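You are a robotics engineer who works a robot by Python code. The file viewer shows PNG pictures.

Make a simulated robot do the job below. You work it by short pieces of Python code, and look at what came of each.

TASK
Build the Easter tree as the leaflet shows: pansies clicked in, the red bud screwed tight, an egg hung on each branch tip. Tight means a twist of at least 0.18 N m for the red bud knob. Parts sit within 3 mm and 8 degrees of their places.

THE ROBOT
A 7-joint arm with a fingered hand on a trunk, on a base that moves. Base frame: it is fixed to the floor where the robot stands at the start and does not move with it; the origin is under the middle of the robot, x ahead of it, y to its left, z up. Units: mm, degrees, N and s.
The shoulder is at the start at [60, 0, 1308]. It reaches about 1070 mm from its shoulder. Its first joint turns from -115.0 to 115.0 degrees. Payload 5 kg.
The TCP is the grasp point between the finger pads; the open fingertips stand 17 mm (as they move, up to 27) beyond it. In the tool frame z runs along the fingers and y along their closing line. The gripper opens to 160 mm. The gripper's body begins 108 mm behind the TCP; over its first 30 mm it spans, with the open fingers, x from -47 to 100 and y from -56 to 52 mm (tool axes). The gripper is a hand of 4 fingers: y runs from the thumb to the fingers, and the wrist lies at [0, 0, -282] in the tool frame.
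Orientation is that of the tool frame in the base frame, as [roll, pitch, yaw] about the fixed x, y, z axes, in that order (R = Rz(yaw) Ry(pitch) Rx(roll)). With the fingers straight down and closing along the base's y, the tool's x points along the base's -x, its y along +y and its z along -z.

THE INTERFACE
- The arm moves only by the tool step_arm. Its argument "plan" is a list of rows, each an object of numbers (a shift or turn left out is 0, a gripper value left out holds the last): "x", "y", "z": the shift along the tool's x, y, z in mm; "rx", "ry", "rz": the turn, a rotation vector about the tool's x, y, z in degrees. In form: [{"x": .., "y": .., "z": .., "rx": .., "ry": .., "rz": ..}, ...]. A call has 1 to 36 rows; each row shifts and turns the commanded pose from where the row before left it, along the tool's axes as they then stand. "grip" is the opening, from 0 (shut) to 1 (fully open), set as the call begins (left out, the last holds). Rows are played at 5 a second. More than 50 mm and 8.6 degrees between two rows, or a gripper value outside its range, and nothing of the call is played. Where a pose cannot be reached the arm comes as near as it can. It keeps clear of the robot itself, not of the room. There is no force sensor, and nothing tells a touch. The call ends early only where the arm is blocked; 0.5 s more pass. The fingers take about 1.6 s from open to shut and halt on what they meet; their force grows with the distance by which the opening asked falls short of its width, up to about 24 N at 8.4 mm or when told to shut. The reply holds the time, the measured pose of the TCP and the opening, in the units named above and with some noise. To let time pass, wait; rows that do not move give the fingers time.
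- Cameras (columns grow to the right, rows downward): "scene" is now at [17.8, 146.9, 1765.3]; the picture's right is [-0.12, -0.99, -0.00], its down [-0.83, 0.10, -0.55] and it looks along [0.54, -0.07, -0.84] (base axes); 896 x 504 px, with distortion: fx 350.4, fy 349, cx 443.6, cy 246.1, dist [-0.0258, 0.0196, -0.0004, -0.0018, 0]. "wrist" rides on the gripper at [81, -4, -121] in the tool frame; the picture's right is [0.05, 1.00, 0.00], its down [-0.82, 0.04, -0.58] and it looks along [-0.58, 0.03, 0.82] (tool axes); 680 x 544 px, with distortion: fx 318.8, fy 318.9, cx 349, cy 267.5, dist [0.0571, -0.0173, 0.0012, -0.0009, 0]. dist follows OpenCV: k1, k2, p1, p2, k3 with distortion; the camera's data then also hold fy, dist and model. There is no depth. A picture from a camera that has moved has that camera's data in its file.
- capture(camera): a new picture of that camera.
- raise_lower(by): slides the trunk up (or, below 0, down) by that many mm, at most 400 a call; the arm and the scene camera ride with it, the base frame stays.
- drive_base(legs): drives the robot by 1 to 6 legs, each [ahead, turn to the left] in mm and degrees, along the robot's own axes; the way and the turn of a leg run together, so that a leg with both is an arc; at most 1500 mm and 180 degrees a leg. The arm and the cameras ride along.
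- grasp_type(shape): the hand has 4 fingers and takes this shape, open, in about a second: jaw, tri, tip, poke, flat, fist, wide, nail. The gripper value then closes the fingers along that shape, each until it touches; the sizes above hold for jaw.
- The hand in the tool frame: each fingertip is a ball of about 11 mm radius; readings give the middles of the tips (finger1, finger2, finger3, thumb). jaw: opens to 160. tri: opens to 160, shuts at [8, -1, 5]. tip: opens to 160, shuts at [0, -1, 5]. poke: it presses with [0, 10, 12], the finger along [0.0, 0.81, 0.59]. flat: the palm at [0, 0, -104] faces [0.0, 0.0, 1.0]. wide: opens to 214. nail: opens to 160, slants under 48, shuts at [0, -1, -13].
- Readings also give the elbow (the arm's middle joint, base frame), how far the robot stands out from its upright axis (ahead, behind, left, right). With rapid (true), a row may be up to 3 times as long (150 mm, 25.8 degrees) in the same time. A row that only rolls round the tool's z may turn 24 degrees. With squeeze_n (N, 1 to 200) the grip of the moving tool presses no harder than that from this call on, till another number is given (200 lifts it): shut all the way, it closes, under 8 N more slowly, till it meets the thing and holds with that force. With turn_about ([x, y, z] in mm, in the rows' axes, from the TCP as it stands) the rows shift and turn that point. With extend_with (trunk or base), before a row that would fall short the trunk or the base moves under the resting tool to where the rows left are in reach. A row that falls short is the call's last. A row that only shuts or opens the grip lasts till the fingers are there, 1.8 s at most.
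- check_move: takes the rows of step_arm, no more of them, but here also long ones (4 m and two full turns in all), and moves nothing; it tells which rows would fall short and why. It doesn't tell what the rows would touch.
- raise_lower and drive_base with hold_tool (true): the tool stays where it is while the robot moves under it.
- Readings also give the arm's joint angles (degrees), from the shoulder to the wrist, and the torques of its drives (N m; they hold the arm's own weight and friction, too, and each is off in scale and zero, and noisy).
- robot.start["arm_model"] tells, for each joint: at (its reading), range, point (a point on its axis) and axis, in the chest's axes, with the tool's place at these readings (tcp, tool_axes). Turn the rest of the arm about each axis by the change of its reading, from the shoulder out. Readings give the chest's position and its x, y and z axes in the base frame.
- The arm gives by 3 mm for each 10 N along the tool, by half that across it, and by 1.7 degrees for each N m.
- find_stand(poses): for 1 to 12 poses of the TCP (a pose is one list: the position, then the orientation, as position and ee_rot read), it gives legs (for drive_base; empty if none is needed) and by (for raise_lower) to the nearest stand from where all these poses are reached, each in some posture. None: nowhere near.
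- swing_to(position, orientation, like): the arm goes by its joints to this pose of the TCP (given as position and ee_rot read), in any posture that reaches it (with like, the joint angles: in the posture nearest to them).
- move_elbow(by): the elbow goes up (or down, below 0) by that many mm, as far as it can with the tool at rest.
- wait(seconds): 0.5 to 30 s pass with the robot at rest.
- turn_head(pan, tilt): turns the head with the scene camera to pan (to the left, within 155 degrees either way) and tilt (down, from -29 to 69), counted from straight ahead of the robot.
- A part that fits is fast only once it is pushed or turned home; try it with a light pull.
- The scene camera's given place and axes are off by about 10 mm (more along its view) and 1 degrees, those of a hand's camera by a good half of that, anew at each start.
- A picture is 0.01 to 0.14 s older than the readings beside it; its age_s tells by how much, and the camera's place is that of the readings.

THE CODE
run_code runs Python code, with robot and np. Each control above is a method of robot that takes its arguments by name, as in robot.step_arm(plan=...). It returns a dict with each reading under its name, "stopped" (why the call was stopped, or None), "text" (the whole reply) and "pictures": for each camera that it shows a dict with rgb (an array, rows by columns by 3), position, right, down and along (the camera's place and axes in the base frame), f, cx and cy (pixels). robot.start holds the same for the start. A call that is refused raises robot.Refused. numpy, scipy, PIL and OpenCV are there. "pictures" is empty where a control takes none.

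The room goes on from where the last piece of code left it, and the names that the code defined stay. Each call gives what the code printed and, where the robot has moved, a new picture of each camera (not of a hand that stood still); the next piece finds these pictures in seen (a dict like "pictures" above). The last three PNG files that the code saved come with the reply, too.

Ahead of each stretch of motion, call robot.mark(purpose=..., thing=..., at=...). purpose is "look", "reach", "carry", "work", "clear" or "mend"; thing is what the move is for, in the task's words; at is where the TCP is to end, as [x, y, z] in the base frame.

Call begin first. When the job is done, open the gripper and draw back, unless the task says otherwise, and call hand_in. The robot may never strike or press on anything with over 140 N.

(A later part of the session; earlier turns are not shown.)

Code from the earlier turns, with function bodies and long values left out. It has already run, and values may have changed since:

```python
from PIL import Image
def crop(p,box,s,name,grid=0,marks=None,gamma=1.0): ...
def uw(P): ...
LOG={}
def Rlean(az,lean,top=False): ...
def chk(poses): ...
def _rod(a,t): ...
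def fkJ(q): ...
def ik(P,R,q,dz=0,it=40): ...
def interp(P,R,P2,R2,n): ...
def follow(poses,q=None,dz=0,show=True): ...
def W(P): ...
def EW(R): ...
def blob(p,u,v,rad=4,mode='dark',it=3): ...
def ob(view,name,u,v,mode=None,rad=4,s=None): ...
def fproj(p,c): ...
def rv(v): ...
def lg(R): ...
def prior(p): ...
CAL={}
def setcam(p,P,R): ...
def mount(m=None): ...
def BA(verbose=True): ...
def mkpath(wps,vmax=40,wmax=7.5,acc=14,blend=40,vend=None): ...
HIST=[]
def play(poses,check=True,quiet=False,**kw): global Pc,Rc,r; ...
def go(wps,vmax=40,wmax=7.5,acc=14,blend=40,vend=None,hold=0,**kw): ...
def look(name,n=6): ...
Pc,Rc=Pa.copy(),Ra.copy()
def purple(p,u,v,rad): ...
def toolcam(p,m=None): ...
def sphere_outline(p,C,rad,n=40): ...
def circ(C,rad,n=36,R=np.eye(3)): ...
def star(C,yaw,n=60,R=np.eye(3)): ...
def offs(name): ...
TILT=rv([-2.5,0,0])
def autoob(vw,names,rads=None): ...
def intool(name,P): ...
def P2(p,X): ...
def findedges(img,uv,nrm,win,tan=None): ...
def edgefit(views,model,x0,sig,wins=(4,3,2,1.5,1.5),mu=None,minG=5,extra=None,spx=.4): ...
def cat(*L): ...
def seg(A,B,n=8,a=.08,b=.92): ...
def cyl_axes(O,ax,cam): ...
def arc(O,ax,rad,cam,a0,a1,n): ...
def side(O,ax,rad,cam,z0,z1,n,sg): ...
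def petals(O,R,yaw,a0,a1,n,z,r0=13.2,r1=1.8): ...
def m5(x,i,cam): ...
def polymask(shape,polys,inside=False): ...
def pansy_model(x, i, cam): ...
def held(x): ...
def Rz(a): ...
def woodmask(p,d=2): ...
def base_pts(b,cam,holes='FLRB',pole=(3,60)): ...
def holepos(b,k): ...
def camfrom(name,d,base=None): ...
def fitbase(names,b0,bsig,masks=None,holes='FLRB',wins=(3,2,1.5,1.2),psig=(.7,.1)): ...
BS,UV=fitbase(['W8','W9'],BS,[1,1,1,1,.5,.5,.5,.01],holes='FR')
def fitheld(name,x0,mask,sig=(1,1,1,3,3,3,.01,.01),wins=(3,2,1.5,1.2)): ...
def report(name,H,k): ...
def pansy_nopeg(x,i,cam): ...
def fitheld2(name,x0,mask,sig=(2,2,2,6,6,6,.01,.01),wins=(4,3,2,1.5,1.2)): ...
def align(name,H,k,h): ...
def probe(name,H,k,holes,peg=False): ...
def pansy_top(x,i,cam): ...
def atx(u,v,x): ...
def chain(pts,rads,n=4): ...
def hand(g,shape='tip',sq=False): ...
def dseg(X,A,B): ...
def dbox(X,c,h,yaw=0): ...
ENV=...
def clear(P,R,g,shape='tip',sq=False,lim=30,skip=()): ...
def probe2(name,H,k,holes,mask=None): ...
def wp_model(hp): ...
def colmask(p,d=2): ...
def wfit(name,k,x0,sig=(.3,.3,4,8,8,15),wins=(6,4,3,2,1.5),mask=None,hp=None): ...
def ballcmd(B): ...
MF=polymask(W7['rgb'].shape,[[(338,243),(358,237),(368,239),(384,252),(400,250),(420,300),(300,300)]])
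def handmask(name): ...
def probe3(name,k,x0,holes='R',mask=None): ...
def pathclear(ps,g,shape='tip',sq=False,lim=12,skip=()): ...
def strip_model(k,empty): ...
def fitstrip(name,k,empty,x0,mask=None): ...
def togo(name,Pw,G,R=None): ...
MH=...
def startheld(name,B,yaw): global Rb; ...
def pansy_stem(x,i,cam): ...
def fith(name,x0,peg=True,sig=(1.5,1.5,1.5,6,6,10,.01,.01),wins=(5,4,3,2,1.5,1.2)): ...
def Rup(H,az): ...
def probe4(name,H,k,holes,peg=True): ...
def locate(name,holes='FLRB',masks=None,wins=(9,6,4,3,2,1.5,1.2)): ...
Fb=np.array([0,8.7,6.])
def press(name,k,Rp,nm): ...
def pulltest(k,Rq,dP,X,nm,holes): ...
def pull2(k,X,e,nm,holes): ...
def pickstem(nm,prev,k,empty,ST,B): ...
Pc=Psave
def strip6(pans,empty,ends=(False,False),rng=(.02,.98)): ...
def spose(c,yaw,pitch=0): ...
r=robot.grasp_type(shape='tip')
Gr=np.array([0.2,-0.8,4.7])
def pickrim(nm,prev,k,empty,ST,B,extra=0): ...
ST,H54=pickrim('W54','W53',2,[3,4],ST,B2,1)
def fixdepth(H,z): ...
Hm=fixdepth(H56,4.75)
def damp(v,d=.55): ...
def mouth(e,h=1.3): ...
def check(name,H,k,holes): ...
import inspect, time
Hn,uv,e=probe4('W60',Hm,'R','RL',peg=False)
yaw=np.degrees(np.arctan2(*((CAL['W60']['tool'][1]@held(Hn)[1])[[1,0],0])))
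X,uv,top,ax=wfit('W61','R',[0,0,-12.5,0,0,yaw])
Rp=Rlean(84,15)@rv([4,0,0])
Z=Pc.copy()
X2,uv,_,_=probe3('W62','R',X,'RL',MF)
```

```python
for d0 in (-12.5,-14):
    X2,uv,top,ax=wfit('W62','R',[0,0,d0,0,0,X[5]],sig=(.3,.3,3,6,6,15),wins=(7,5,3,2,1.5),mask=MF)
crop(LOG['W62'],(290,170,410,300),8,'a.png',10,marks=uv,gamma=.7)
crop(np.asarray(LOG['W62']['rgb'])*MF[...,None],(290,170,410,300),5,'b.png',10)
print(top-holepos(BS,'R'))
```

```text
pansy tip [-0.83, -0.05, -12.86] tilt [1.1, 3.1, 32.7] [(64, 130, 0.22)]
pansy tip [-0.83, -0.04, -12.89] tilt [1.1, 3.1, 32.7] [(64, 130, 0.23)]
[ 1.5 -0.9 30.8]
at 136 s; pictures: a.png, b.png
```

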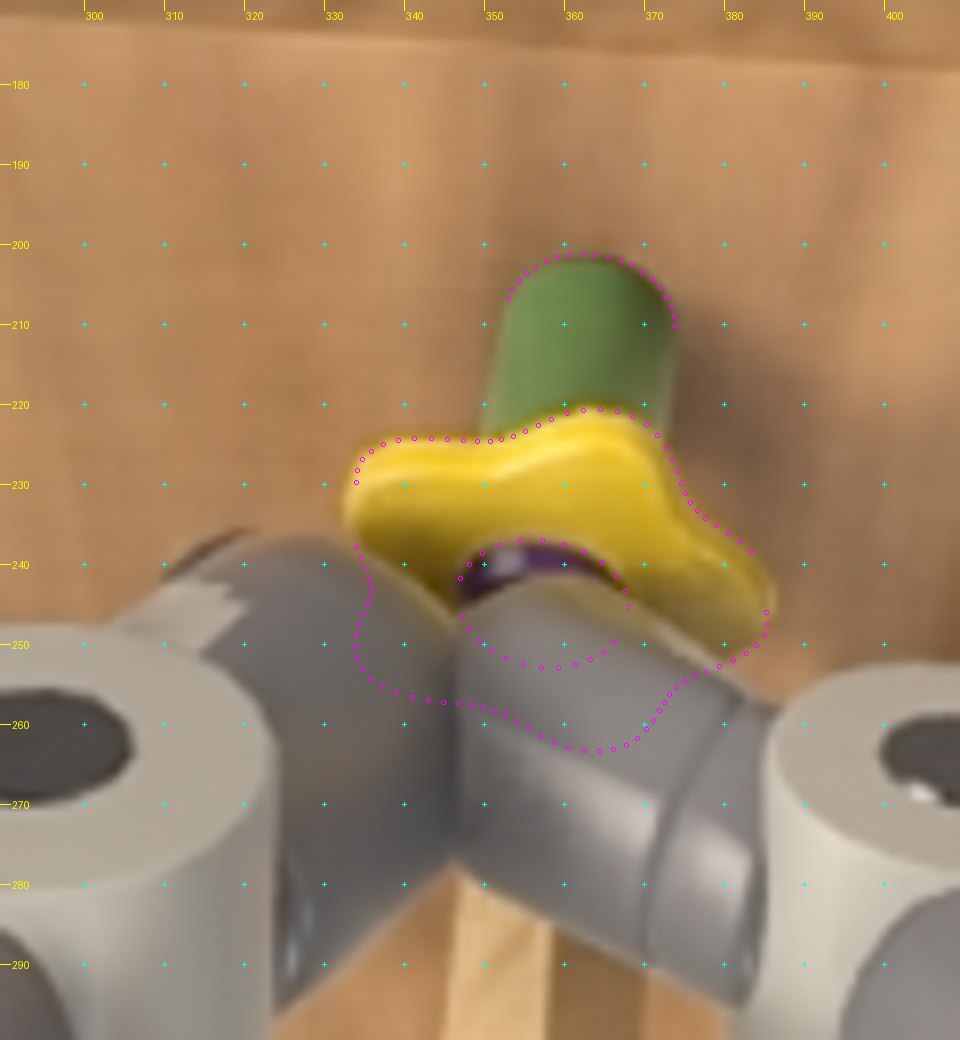

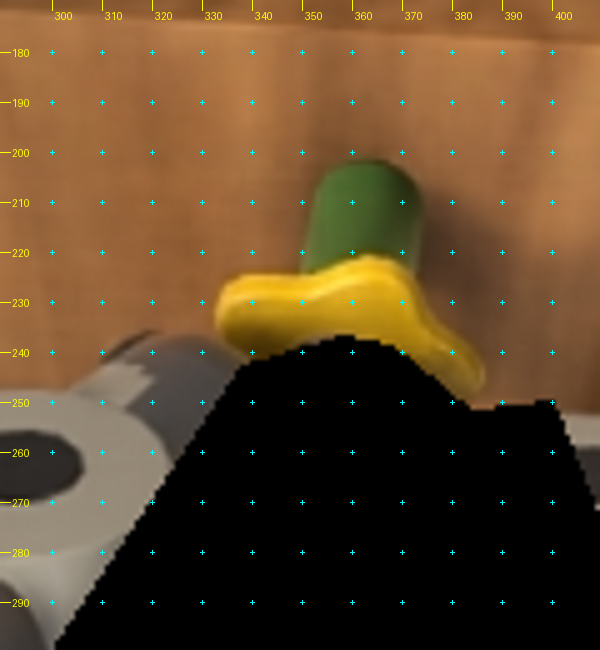

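```python
for n in ['W28','W29','W30','W31','W32','W33','W34','W35','W41','W42','W43a','W43b','W61','W62']:
    rd=LOG[n]['read'];P,R=CAL[n]['tool'];k='F' if int(n[1:3])<37 else ('B' if int(n[1:3])<50 else 'R')
    ft=np.array(rd['fingertips'])
    print(n,rd['time'],rd['opening'],'ball',np.round(P+R@ft[1]-holepos(BS,k),1),'thumb',np.round(P+R@ft[3]-holepos(BS,k),1),'give',np.round(offs(n)[0],1),ft[1],ft[3])
ims=[crop(LOG[n],(300,170,410,290),4,None,10,gamma=.7) for n in ['W41','W42','W62']]
o=Image.new('RGB',(440*3,480));[o.paste(im,(440*i,0)) for i,im in enumerate(ims)];o.save('a.png')
```

```text
W28 49.4 24.6 ball [-11.4  19.9  30.5] thumb [ 12.8 -21.7  30.5] give [ 1.1 -0.4  1. ] [ 0.4 22.4  5.8] [  0.3 -25.7   3.9]
W29 56.4 37.4 ball [-233.8 -509.9   35.4] thumb [-173. -507.   32.] give [ 0.5 -1.  -0.3] [-0.1 28.6  6.7] [  0.1 -32.3   4.6]
W30 58.0 37.4 ball [-234.3 -507.8   -2. ] thumb [-173.5 -505.    -5.2] give [ 0.2 -0.3  0.7] [-0.1 28.6  6.7] [  0.1 -32.3   4.6]
W31 59.4 18.7 ball [-227.3 -508.1   -3.9] thumb [-183.9 -506.4   -3.8] give [ 0.5 -0.3  1.4] [ 0.2 21.8  7.4] [  0.1 -21.4   3.6]
W32 59.4 18.7 ball [-227.3 -508.1   -3.9] thumb [-183.9 -506.4   -3.8] give [ 0.5 -0.3  1.4] [ 0.2 21.8  7.4] [  0.1 -21.4   3.6]
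W33 60.1 16.0 ball [-220.8 -508.3   -2.4] thumb [-185.8 -506.2   -3.8] give [ 1.  -0.4  0.7] [-0.1 16.   4.8] [ -0.6 -19.1   3.3]
W34 62.0 12.4 ball [-218.7 -508.4   42.2] thumb [-185.2 -505.9   41.2] give [ 1.  -0.4  0.5] [ 0.4 14.9  5.7] [ -0.6 -18.7   4.1]
W35 66.6 11.9 ball [ 89.8 -15.4  44.4] thumb [118.    4.5  43.2] give [-0.5  1.5  1.4] [ 0.4 15.8  6.5] [ -0.6 -18.7   4.1]
W41 74.9 32.9 ball [-22.8 -11.8  52.9] thumb [25.9 14.1 52.5] give [-0.1  0.9  0.3] [ 0.  26.7  5. ] [  0.2 -28.5   4. ]
W42 77.2 0.0 ball [-2.9 -0.5 43.8] thumb [13.6  5.7 45.4] give [-2.1  0.4  5.9] [-0.9  9.4  4.9] [-0.8 -8.2  4.3]
W43a 79.6 34.8 ball [-25.1 -12.9  27.7] thumb [26.1 14.  27.3] give [0.4 1.2 0.5] [-0.1 27.8  6.3] [  0.1 -30.    4.1]
W43b 82.0 25.3 ball [-20.1 -10.6  31.5] thumb [22.2 12.6 31.9] give [0.1 1.3 1.6] [ 0.5 22.1  6.1] [ -0.4 -26.1   3.9]
W61 132.7 31.9 ball [-27.9   4.5  31.5] thumb [27.9 -0.7 30.1] give [ 1.   1.1 -0. ] [-0.7 27.   5.8] [ -0.7 -29.    3.9]
W62 136.0 0.0 ball [-0.4  0.  42.5] thumb [16.5 -2.  44.7] give [-0.9  1.8  4.9] [0.3 7.1 5.3] [  0.  -10.1   4.3]
at 136 s; pictures: a.png
```

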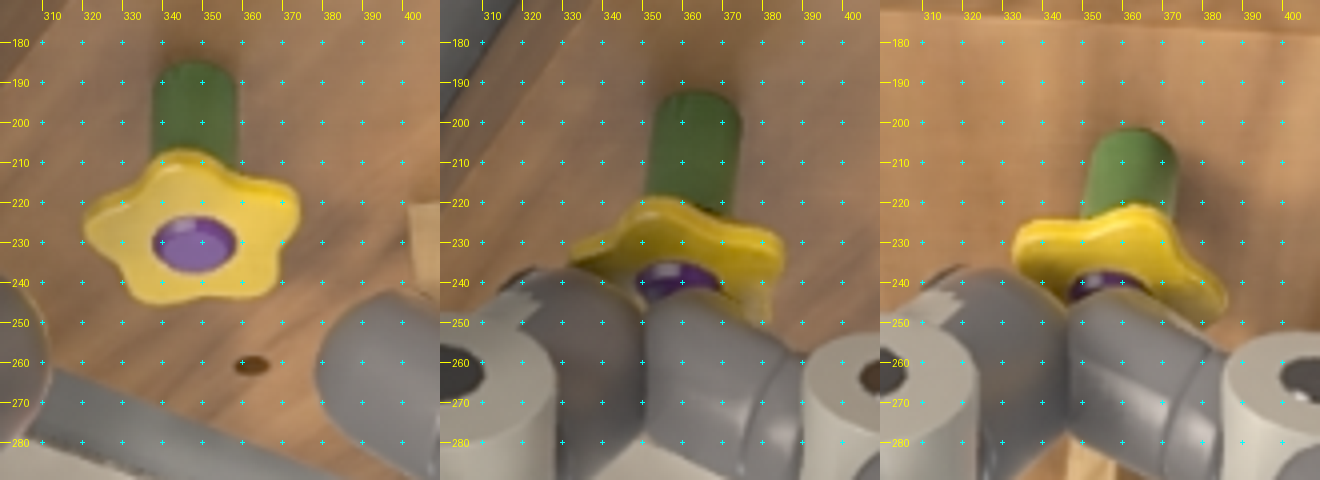

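```python
def yawfit(n,k,d,mask=None):
    best=None
    import io,contextlib
    for y in range(0,72,12):
        with contextlib.redirect_stdout(io.StringIO()):
            c=dict(CAL[n]);c['mask']=colmask(c) if mask is None else mask&colmask(c)
            x0=[0,0,d,0,0,y];x,sd,UV,st=edgefit([c],wp_model(holepos(BS,k)),x0,(.3,.3,3,6,6,15),wins=(7,5,3,2,1.5),mu=np.r_[0,0,x0[2:]])
        sc=st[0][2]/st[0][0]
        if best is None or sc<best[0]: best=(sc,x,sd,st)
    print(n,np.round(best[1],2).tolist(),np.round(best[2],2).tolist(),best[3]);return best[1]
for n,k,m_ in [('W41','B',None),('W42','B',MF),('W43a','B',None),('W43b','B',None),('W61','R',None),('W62','R',MF)]: yawfit(n,k,-13,m_)
print([ (np.round(h[0],1),h[2]['joint torques'][:6]) for h in HIST[-3:]])
```

```text
W41 [-0.22, -0.32, -12.51, -0.46, -0.3, 21.27] [0.14, 0.18, 0.17, 0.16, 0.17, 0.34] [(130, 130, 0.16)]
W42 [-0.41, -0.22, -13.55, -0.44, 1.62, 20.58] [0.16, 0.24, 0.3, 0.23, 0.19, 0.55] [(72, 130, 0.15)]
W43a [-0.3, 0.11, -14.0, -0.29, -0.15, 20.75] [0.14, 0.18, 0.13, 0.15, 0.16, 0.37] [(127, 130, 0.15)]
W43b [-0.16, -0.07, -13.84, -0.43, -0.11, 21.19] [0.14, 0.18, 0.14, 0.15, 0.17, 0.4] [(117, 130, 0.15)]
W61 [-0.33, 0.24, -12.55, -0.48, -0.18, 31.56] [0.12, 0.2, 0.16, 0.16, 0.18, 0.35] [(130, 130, 0.18)]
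W62 [-0.83, -0.05, -12.87, 1.09, 3.1, 32.71] [0.13, 0.26, 0.39, 0.23, 0.19, 0.48] [(64, 130, 0.22)]
[(array([829.6,  -1.7, 870.2]), [0.65, -24.71, -4.41, -3.75, 0.26, -0.41]), (array([829.6,  -1.7, 894.2]), [0.47, -24.0, -4.51, -3.66, 0.17, -0.52]), (array([838.5,  -4.3, 877.9]), [1.79, -20.52, -3.77, -2.84, 0.32, 0.8])]
at 136 s; pictures: none, as the robot has not moved
```

```python
Z=Pc.copy();play([(Z+np.array([-.3,.2,-1.5])*s,Rc) for s in (1,2,2)])
look('W63');locate('W63','RL');print(offs('W63'));x=yawfit('W63','R',-13.5,MF)
P,R=CAL['W63']['tool'];print(P+R@Fb-holepos(BS,'R'))
crop(LOG['W63'],(290,170,410,300),8,'a.png',10,gamma=.7)
```

```text
t 137.0 3 rows; cmd [837.9  -3.9 874.9] err [-1.3  0.1  7.9] [0.09, -0.11, 0.17] open 0.0 q [-23.3, 55.3, -16.3, 105.2, -102.5, -32.4, -34.7] tips [-0.2, 7.7, 3.9] [0.0, -10.1, 4.3]
[835.41, 51.02, 834.76, -4.31, 74.38, 51.82, 3.39, 6.0] [(84, 152, 0.16)] [[-0.08, 1.55, 1.99, -0.03, 0.05, 0.03]]
(array([-0.7,  1.4,  7.5]), array([ 0.1, -0.1,  0.1]))
W63 [-0.74, 0.04, -13.2, 0.88, 3.08, -39.24] [0.13, 0.27, 0.39, 0.23, 0.19, 0.49] [(64, 130, 0.24)]
[-2.3  0.7 41.3]
at 137 s; pictures: scene, wrist, a.png
```

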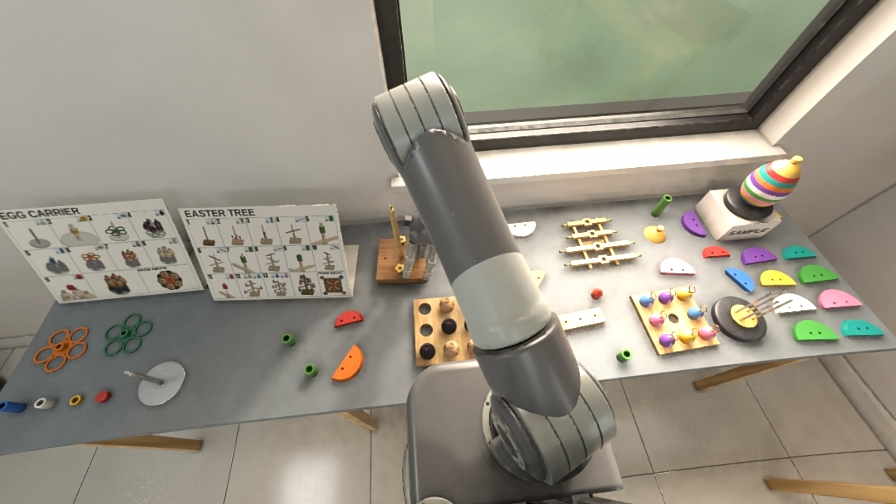

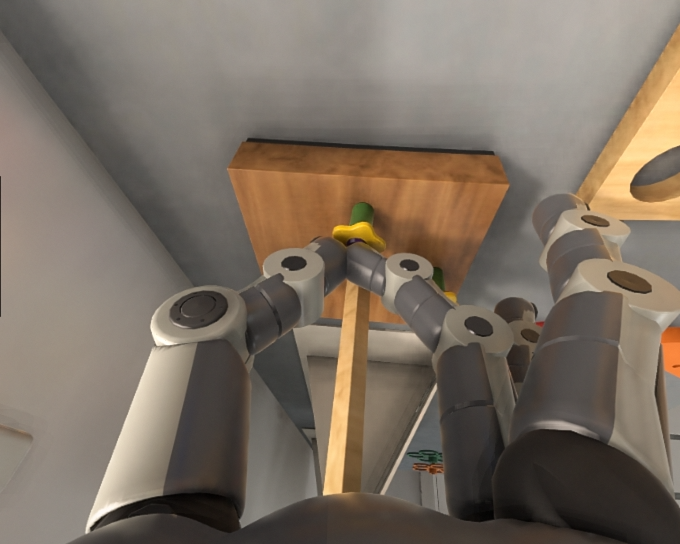

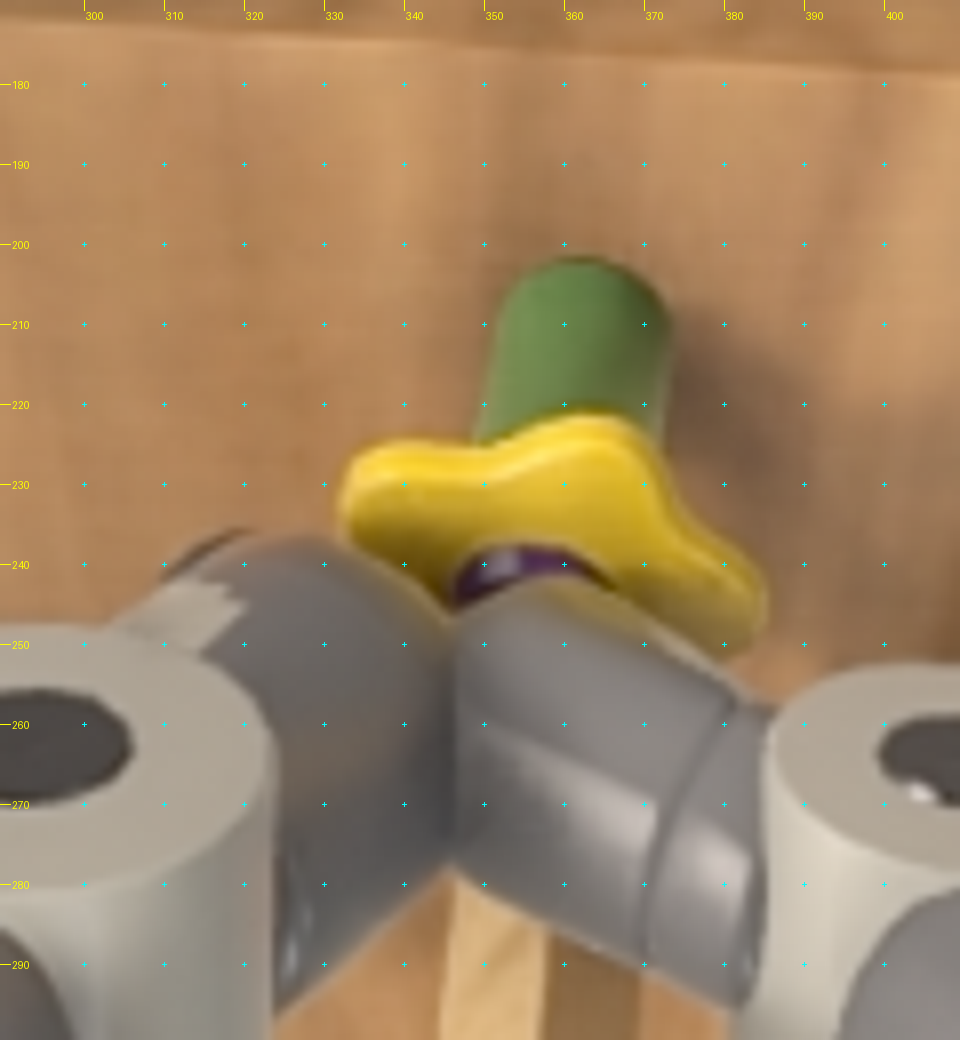

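```python
robot.mark(purpose='work',thing='pansy',at=W(holepos(BS,'R')+[0,0,33]))
Rq=Rlean(84,15)@TILT
X,e=pulltest('R',Rq,offs('W61')[0],np.array([0,0,-13.5,0,0,32.]),'W64','RL')
crop(LOG['W64a'],(290,170,410,300),8,'a.png',10,gamma=.7)
```

```text
{'f1-figs': -16.9, 'f3-figs': 10.4} {'f1-figs': 6.7}
[835.41, 51.02, 834.76, -4.31, 74.38, 51.82, 3.39, 6.0] [(91, 152, 0.14)] [[0.29, 0.77, 1.07, -0.14, 0.12, 0.05]]
rim offset [ 0.3 -0.1  0.9]
pansy tip [0.02, 0.14, -13.76] tilt [-0.4, -0.1, 32.6] [(130, 130, 0.15)]
at 139 s; pictures: scene, wrist, a.png
```

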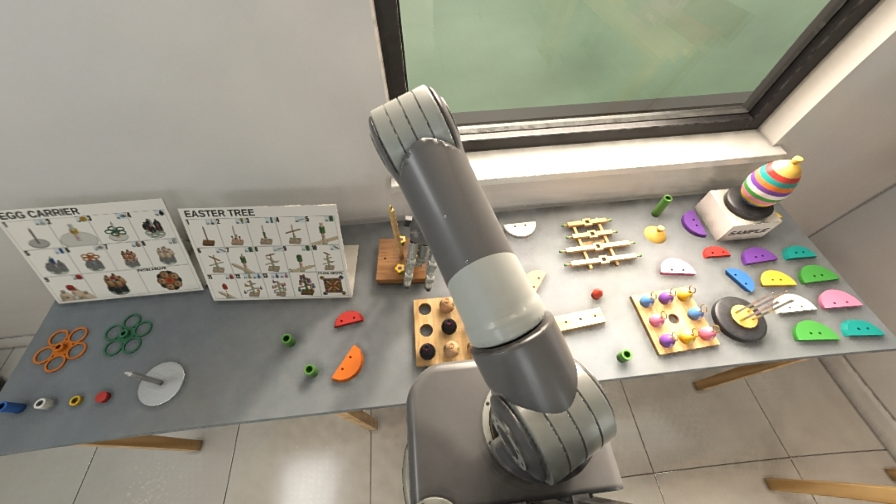

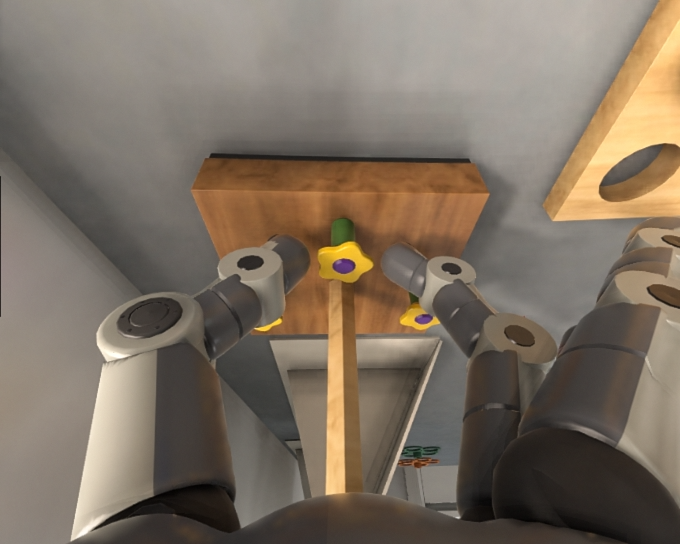

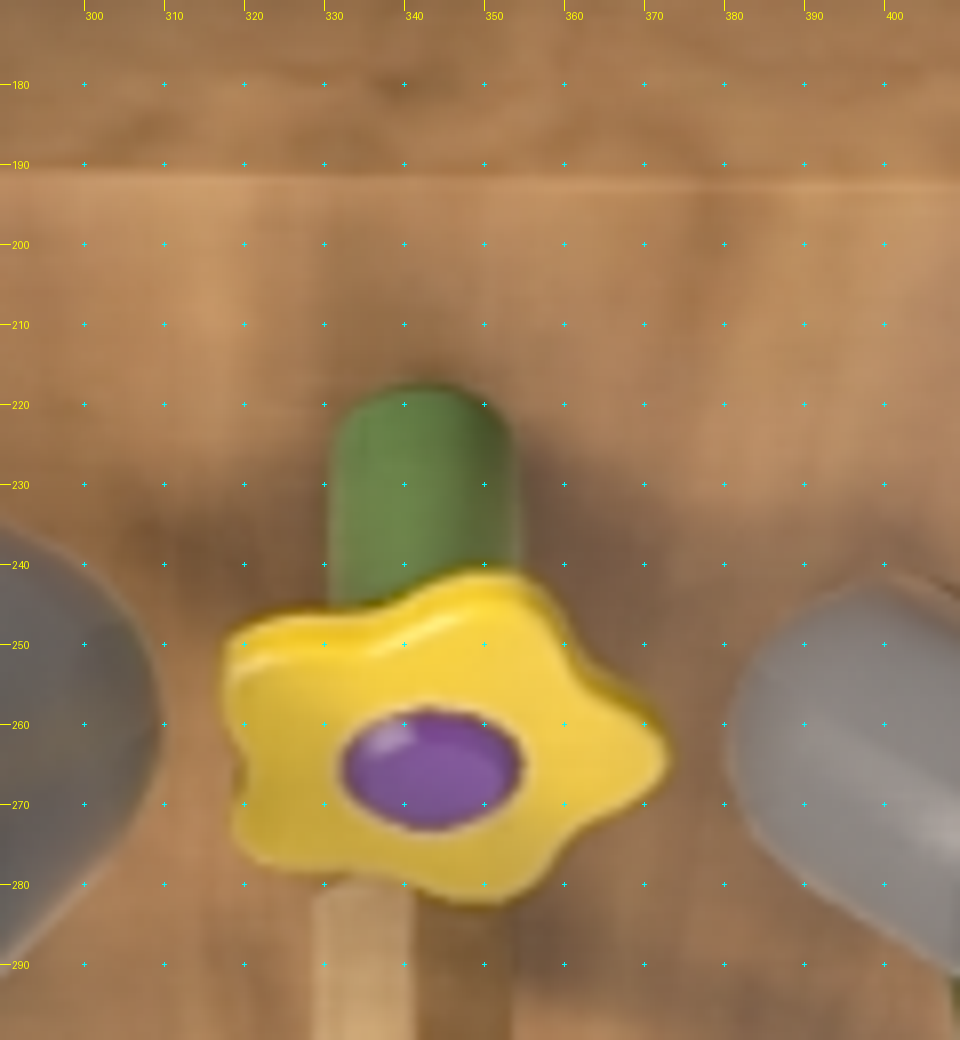

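```python
X=pull2('R',X,e,'W64','RL')
print(r['joint angles'],r['elbow'])
```

```text
closed 24.1
pulled 24.6
[835.41, 51.02, 834.76, -4.31, 74.38, 51.82, 3.39, 6.0] [(91, 152, 0.18)] [[0.64, 0.64, -0.08, -0.19, 0.11, 0.05]]
[1.0, 1.18, 0.98] [1.43, 0.46, 0.55]
pansy tip [0.04, 0.1, -13.74] tilt [-0.5, -0.0, 32.6] [(117, 130, 0.17)]
[-24.1, 58.9, -18.9, 99.9, -108.1, -42.0, -23.4] [588.4, 224.0, 1478.3]
at 142 s; pictures: scene, wrist, a.png
```

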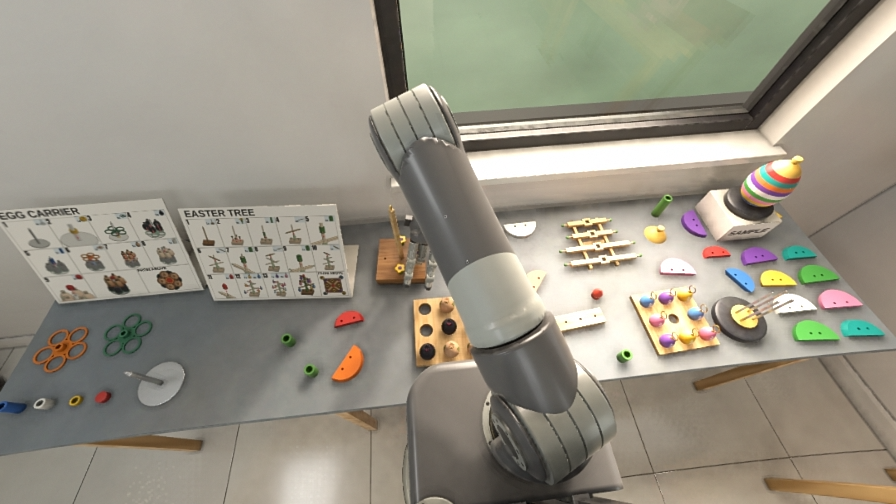

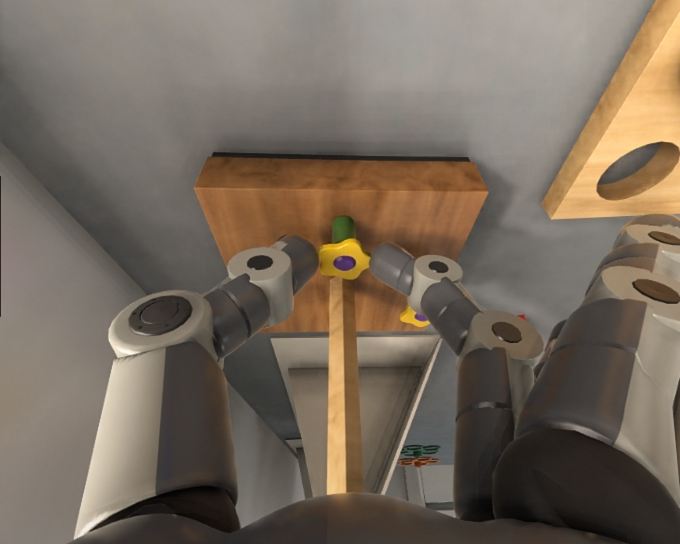

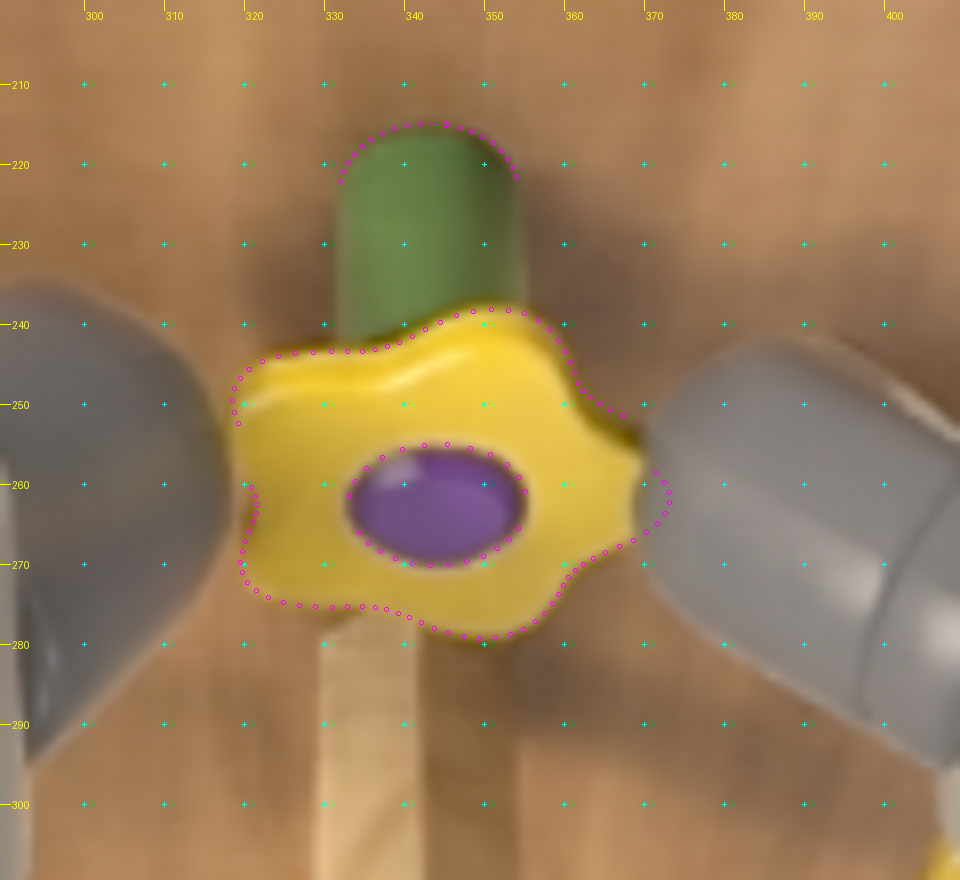

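```python
ENV['pR']=lambda X:dbox(X,holepos(BS,'R')+[0,0,15],[11,11,15])
print(ST)
Rk=Rlean(94,15)@TILT
B=ST[:3]+Rz(ST[3])@[67.4,0,0];Pk=B+[0,0,27.2]-Rk@Gr;print(B,Pk,Gr)
wps=[(Pc+[0,-12,70],Rc,40),(np.r_[740,-170,975],None,120),(Pk+[0,0,110],Rk,60),(Pk+[0,0,36],Rk)]
ps=mkpath(wps,vmax=45);print(len(ps),pathclear(ps,35,lim=25))
robot.mark(purpose='clear',thing='pansy',at=W(Pc+[0,0,10]))
play([(Pc,Rc)],grip=36/160,quiet=True)
robot.mark(purpose='reach',thing='pansy',at=W(Pk))
play(ps)
look('W65');ST1,B,uv=fitstrip('W65',1,[2,3,4],ST)
crop(LOG['W65'],(230,60,470,330),4,'a.png',20,marks=uv)
```

```text
[ 582.7 -431.2  816.2   95.7   41.3   -0.     0.1]
[ 576.  -364.1  816.2] [ 575.5 -365.2  848.1] [ 0.2 -0.8  4.7]
17 {'thumb-base': 24.3, 'thumb-pR': 5.8, 'finger-pR': 9.9, 'f1-figs': -6.8, 'f3-figs': 15.7}
t 146.4 17 rows; cmd [ 575.5 -365.2  884.1] err [-0.2 -1.1 -0.4] [-0.02, 0.29, -0.12] open 36.3 q [17.4, 52.4, -27.6, 125.7, -107.6, -41.4, -90.8] tips [-0.3, 28.7, 5.6] [0.0, -30.9, 3.5]
[583.18, -430.99, 816.38, 95.74, 14.29, -0.38, -0.16] [0.04, 0.08, 0.18] [(145, 222, 0.19)] stem base [ 576.1 -364.1  816.4] in tool [12.  -3.  51.4]
at 146 s; pictures: scene, wrist, a.png
```

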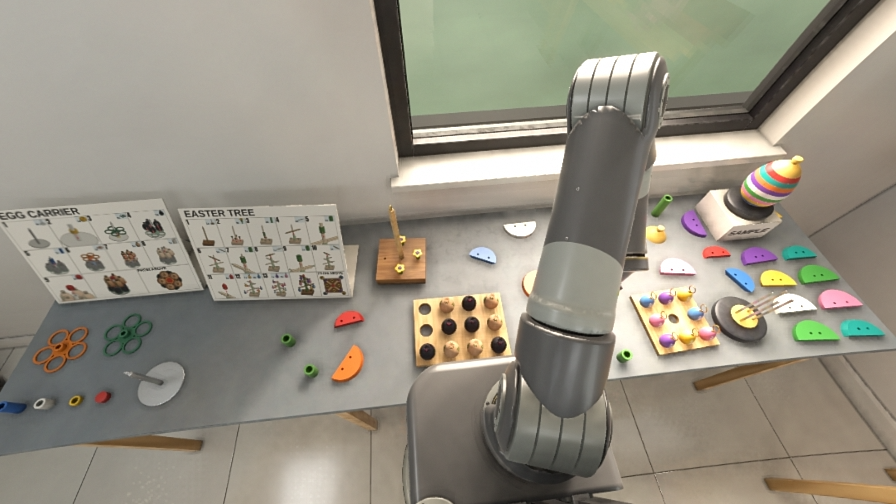

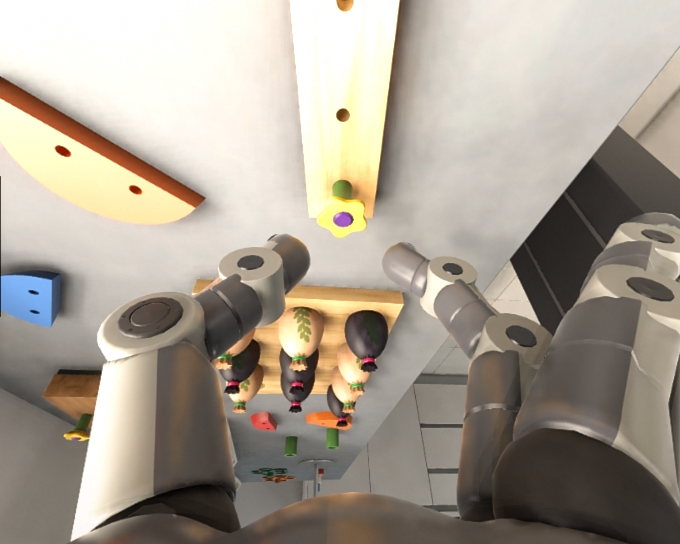

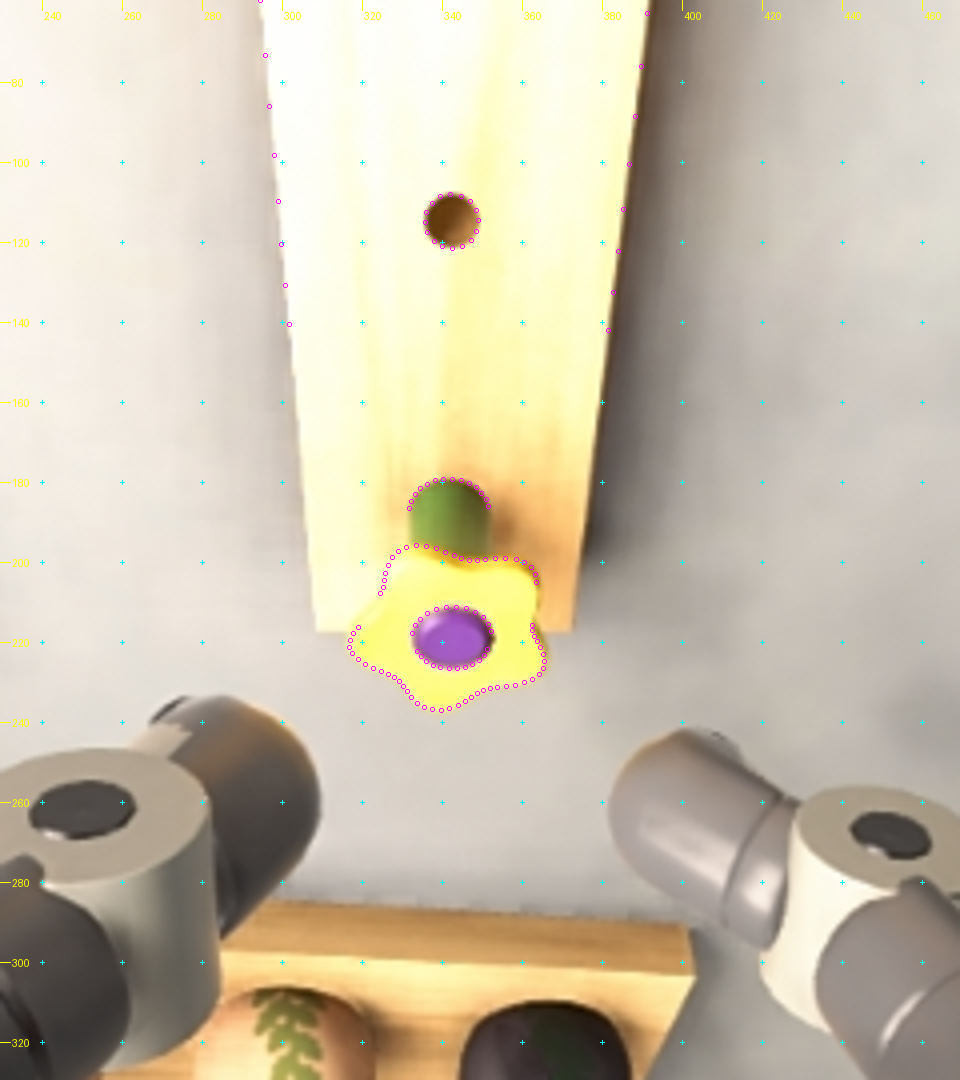

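```python
def pickrim(nm,prev,k,empty,ST,B,R):
    Pk=togo(prev,B+[0,0,27.2],Gr,R)
    ps=mkpath([(Pk+[0,0,20],R),(Pk,R)],vmax=12,acc=5,vend=3,blend=10)
    play(ps,grip=36/160,quiet=True)
    look(nm+'a');ST,B,uv=fitstrip(nm+'a',k,empty,ST,MH)
    e=intool(nm+'a',B+[0,0,27.2])-Gr;print('off',e,r['opening']);assert np.linalg.norm(e)<3
    if np.linalg.norm(e)>.9:
        e=e*(1-.4/np.linalg.norm(e));play([(Pc+Rc@e,Rc)]*2,quiet=True)
    else: e=e*0
    play([(Pc,Rc)],grip=0,squeeze_n=2)
    look(nm+'b');H=startheld(nm+'a',B,ST[4]);H[:3]-=e;print(H[:3]);H,uv=fith(nm+'b',H,False)
    crop(LOG[nm+'b'],(290,200,410,320),8,'a.png',10,marks=uv);print(r['fingertips']);return ST,H
ST1,H4=pickrim('W66','W65',1,[2,3,4],ST1,B,Rlean(103,15)@TILT)
```

```text
[582.9, -431.22, 815.61, 95.72, 14.43, -0.44, -0.25] [0.04, 0.05, 0.12] [(158, 222, 0.23)] stem base [ 575.7 -364.4  815.6] in tool [ 3.3 -0.2 17.5]
off [-0.1  1.2  1. ] 36.3
t 149.8 1 rows; cmd [ 574.7 -364.4  847.3] err [0.5 0.1 0.2] [0.01, 0.4, 0.1] open 23.0 q [18.0, 57.7, -24.9, 122.2, -107.9, -38.5, -99.1] tips [0.9, 21.9, 7.4] [0.2, -24.5, 3.8]
[ 0.2 -0.5  5. ]
held [-0.36, 0.19, 4.26, 1.69, 0.42, -1.0] [(106, 108, 0.16)]
[[29.5, 122.0, -11.8], [0.9, 21.9, 7.4], [-30.5, 122.6, -11.8], [0.2, -24.5, 3.8]]
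at 150 s; pictures: scene, wrist, a.png
```

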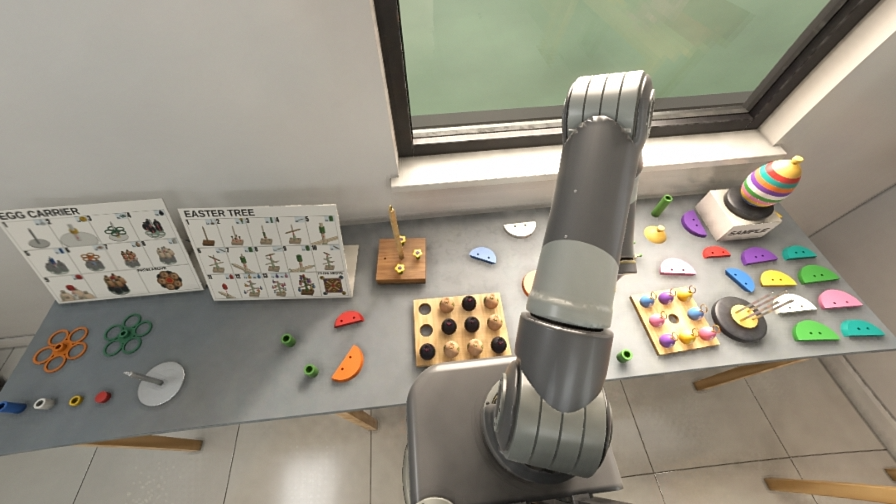

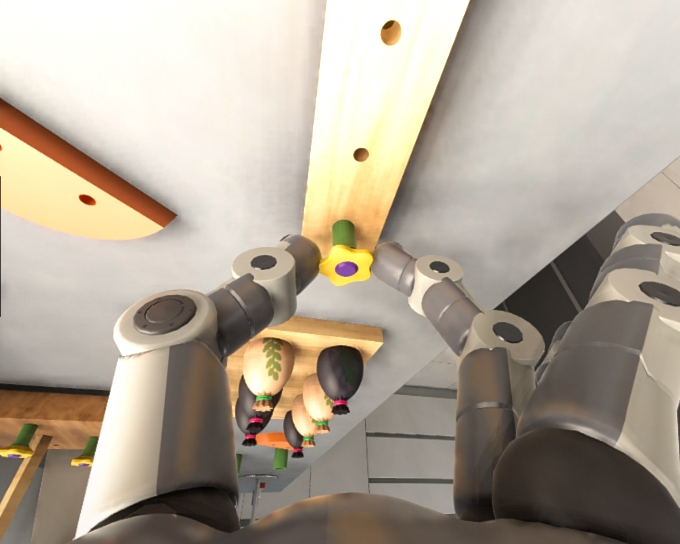

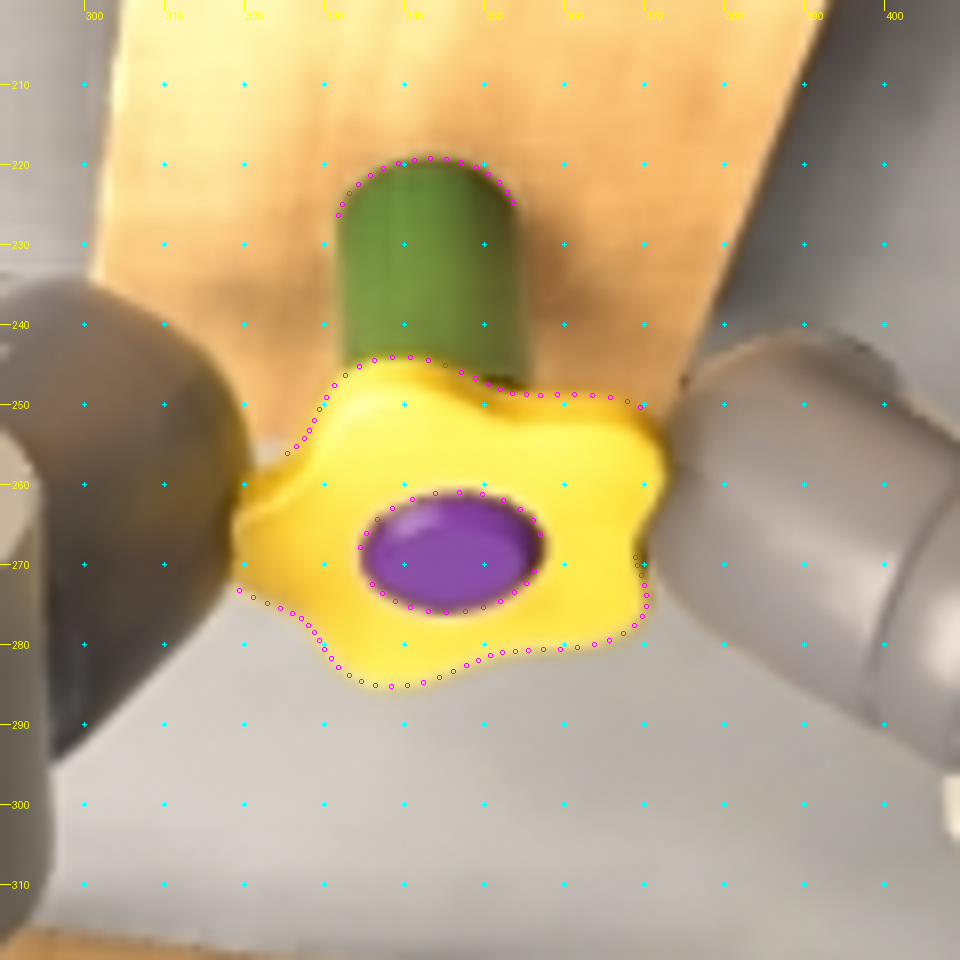

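```python
robot.mark(purpose='carry',thing='pansy',at=W(holepos(BS,'L')+[0,0,33]))
Z=Pc.copy();play([(Z+[0,0,d],Rc) for d in (0,2,6,11,17,22)])
look('W67');H4,uv=fith('W67',H4,True)
c=dict(CAL['W67']);x,sd,UV,st=edgefit([c],strip_model(1,[2,3,4]),ST1,[2,2,1.5,2,.01,.01,.01],wins=(5,4,3,2,1.5),minG=4);print(x,st)
crop(LOG['W67'],(290,130,410,310),6,'a.png',10,marks=uv)
```

```text
t 151.4 6 rows; cmd [ 574.7 -364.4  869.3] err [ 0.2 -1.   0.3] [-0.07, 0.28, 0.08] open 23.8 q [16.6, 54.6, -26.7, 124.1, -109.6, -40.1, -97.0] tips [0.7, 22.0, 6.8] [0.2, -24.5, 3.8]
held [-0.78, 0.17, 4.61, 1.91, -0.2, -1.38] [(124, 125, 0.25)]
[ 583.4 -431.4  816.    95.5   14.4   -0.4   -0.2] [(98, 222, 0.32)]
at 151 s; pictures: scene, wrist, a.png
```

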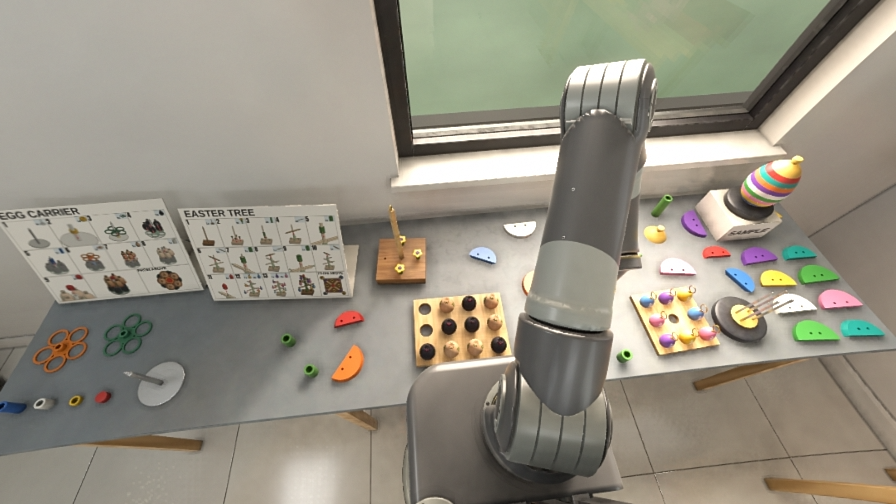

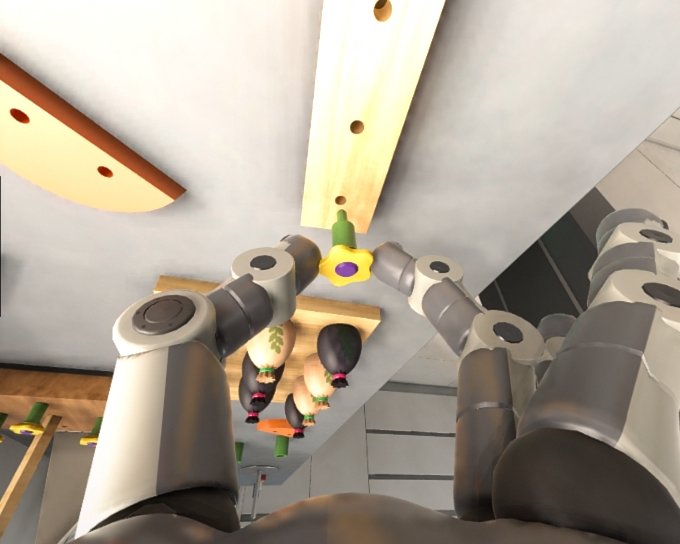

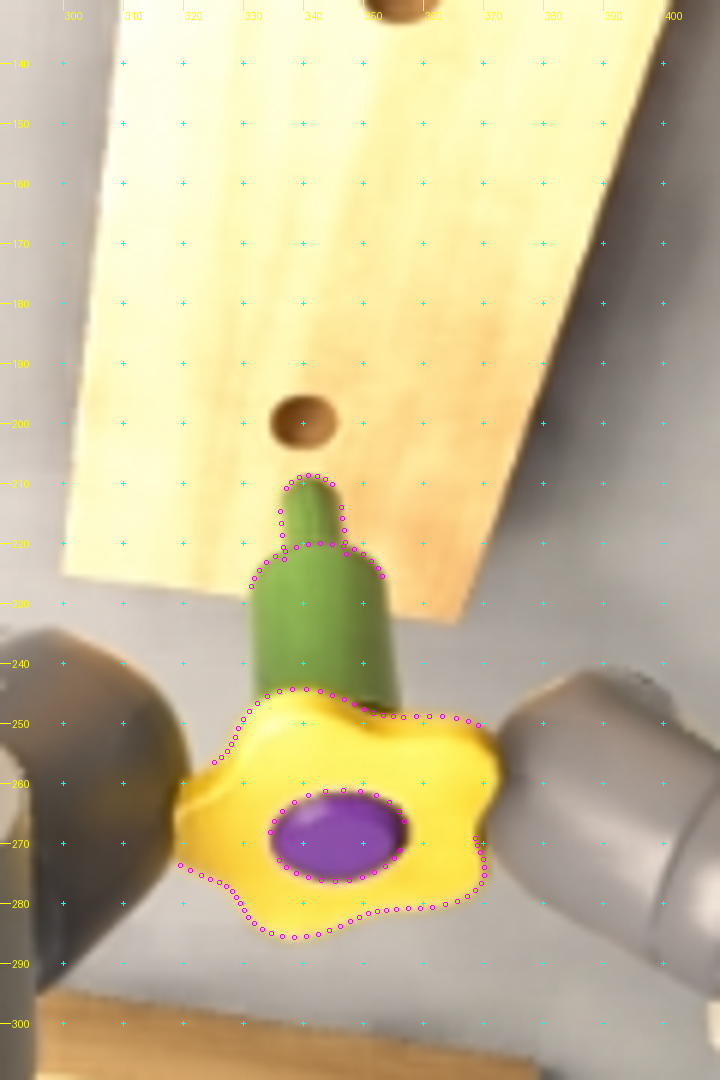

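```python
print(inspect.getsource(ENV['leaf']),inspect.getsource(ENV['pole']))
hL=holepos(BS,'L');t4,_=held(H4)
for az in (-45,-55,-65,-75,-85):
    R=Rup(H4,az);P=hL-[0,0,11]-R@t4
    Rp=Rlean(az,15)@rv([4,0,0]);Pp=hL+[0,0,54.8-18]-Rp@Fb
    q,e,pts=ik(P,R,[-40,55,0,105,-10,-40,30])
    print(az,clear(P,R,35,lim=25,skip=('base',)),clear(Pp,Rp,0,sq=True,lim=25),q,round(e,1))
```

```text
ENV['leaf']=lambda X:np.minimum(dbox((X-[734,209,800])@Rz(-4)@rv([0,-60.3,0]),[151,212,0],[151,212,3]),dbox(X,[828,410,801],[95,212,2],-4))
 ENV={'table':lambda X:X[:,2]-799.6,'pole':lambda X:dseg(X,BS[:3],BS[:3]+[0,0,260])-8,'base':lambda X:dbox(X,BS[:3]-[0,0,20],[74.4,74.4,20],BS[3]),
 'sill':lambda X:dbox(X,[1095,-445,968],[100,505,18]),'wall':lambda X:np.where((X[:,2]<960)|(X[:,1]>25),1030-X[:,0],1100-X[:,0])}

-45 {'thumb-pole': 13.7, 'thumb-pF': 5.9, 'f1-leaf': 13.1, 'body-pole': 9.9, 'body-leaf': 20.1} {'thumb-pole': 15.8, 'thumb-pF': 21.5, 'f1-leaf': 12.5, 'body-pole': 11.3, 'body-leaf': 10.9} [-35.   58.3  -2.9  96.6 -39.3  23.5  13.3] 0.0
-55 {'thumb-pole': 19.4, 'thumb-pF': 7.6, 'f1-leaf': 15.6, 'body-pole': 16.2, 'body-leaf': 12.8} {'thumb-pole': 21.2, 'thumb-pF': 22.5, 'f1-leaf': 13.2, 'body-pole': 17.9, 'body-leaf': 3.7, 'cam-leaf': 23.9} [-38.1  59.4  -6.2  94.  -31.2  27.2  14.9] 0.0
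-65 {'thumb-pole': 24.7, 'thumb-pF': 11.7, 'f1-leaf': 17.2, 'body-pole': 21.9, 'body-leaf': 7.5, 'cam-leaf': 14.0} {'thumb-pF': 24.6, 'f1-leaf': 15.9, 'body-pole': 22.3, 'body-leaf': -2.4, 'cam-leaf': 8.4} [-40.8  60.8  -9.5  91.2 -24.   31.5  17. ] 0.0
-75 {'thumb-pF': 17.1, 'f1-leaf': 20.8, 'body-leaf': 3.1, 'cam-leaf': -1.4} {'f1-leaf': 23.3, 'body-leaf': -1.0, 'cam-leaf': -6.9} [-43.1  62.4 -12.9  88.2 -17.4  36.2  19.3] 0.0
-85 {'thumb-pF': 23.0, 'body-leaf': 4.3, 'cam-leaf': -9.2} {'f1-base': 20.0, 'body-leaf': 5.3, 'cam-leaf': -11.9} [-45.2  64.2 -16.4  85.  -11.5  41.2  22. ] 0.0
at 151 s; pictures: none, as the robot has not moved
```

```python
R4=Rup(H4,-50);Ph=hL+[0,0,12]-R4@t4
wps=[(Pc+[0,0,75],Rup(H4,92),50),(np.r_[620,-150,985],Rup(H4,30),120),(np.r_[700,95,965],Rup(H4,-42),80),(np.r_[Ph[0]-25,Ph[1]+3,Ph[2]+22],R4,25),(Ph,R4)]
ps=mkpath(wps,vmax=42,wmax=8,acc=12,vend=5);print(len(ps))
def dense(ps,P0=None,R0=None,n=3):
    out=[];P,R=(Pc,Rc) if P0 is None else (P0,R0)
    for P2_,R2 in ps:
        out+=[(P+(P2_-P)*s,R@rv(lg(R.T@R2)*s)) for s in np.linspace(0,1,n+1)[1:]];P,R=P2_,R2
    return out
print(pathclear(dense(ps),24,lim=30))
def objclear(ps,pts,lim=30,skip=()):
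    o={}
    for P,R in ps:
        X=P+pts[:,:3]@R.T
        for e,f_ in ENV.items():
            d=(f_(X)-pts[:,3]).min()
            if d<lim and e not in skip:o[e]=min(o.get(e,99),round(float(d),1))
    return o
print(objclear(dense(ps),np.array([np.r_[t4,3],np.r_[H4[:3],14]])))
print(chk(ps));follow(ps[3::4]+[ps[-1]])
```

```text
28
{'f3-leaf': 21.8, 'f1-leaf': -13.8, 'body-pole': 13.0, 'thumb-pole': 17.2, 'thumb-pF': 25.4, 'body-leaf': 21.2}
{'table': 23.6, 'base': 9.0, 'pole': 29.8}
would fall short: row 10, 11, 12, 13, 14, 15, 16, 17, 18, 19, 20, 21, 22, 24 (row 10: joint 4 at its end (1 is at the shoulder); short by 14.0 mm and 4.0 degrees; another posture of the arm reaches the last pose; with extend_with the robot looks for a place from which the rows are in reach)
[ 578.5 -346.4  946.9] [   9.8   43.7  -34.   130.1 -112.9  -46.7  -75. ] 0.0 [ 588.8 -233.2 1566.3]
[ 601.3 -238.7  968.2] [  1.2  33.6 -28.1 143.2 -96.  -36.9 -54.9] 0.0 [ 548.2 -185.8 1612.3]
[ 627.5 -131.   980.4] [-11.   26.5 -15.6 150.7 -61.9 -22.6 -43.2] 0.0 [ 510.2 -133.3 1638.5]
[661.  -24.5 974.8] [-37.8  29.3 -14.8 144.4 -20.3 -10.3 -32. ] 0.0 [ 486.7  -34.1 1628.1]
[703.2  80.5 962.5] [-59.8  39.4 -22.7 125.2  -0.8  11.8 -14.6] 0.0 [ 455.2   66.  1585.2]
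[805.5 105.8 917. ] [-52.4  53.3 -21.6 103.2   1.1  23.4 -13.5] 0.0 [ 518.3   91.9 1511. ]
[837.6 103.8 892.2] [-48.8  58.3 -20.5  96.7   1.1  24.7 -14.8] 0.0 [ 543.9   90.9 1481.4]
[837.6 103.8 892.2] [-48.8  58.3 -20.5  96.7   1.1  24.7 -14.8] 0.0 [ 543.9   90.9 1481.4]
at 151 s; pictures: scene, wrist
```

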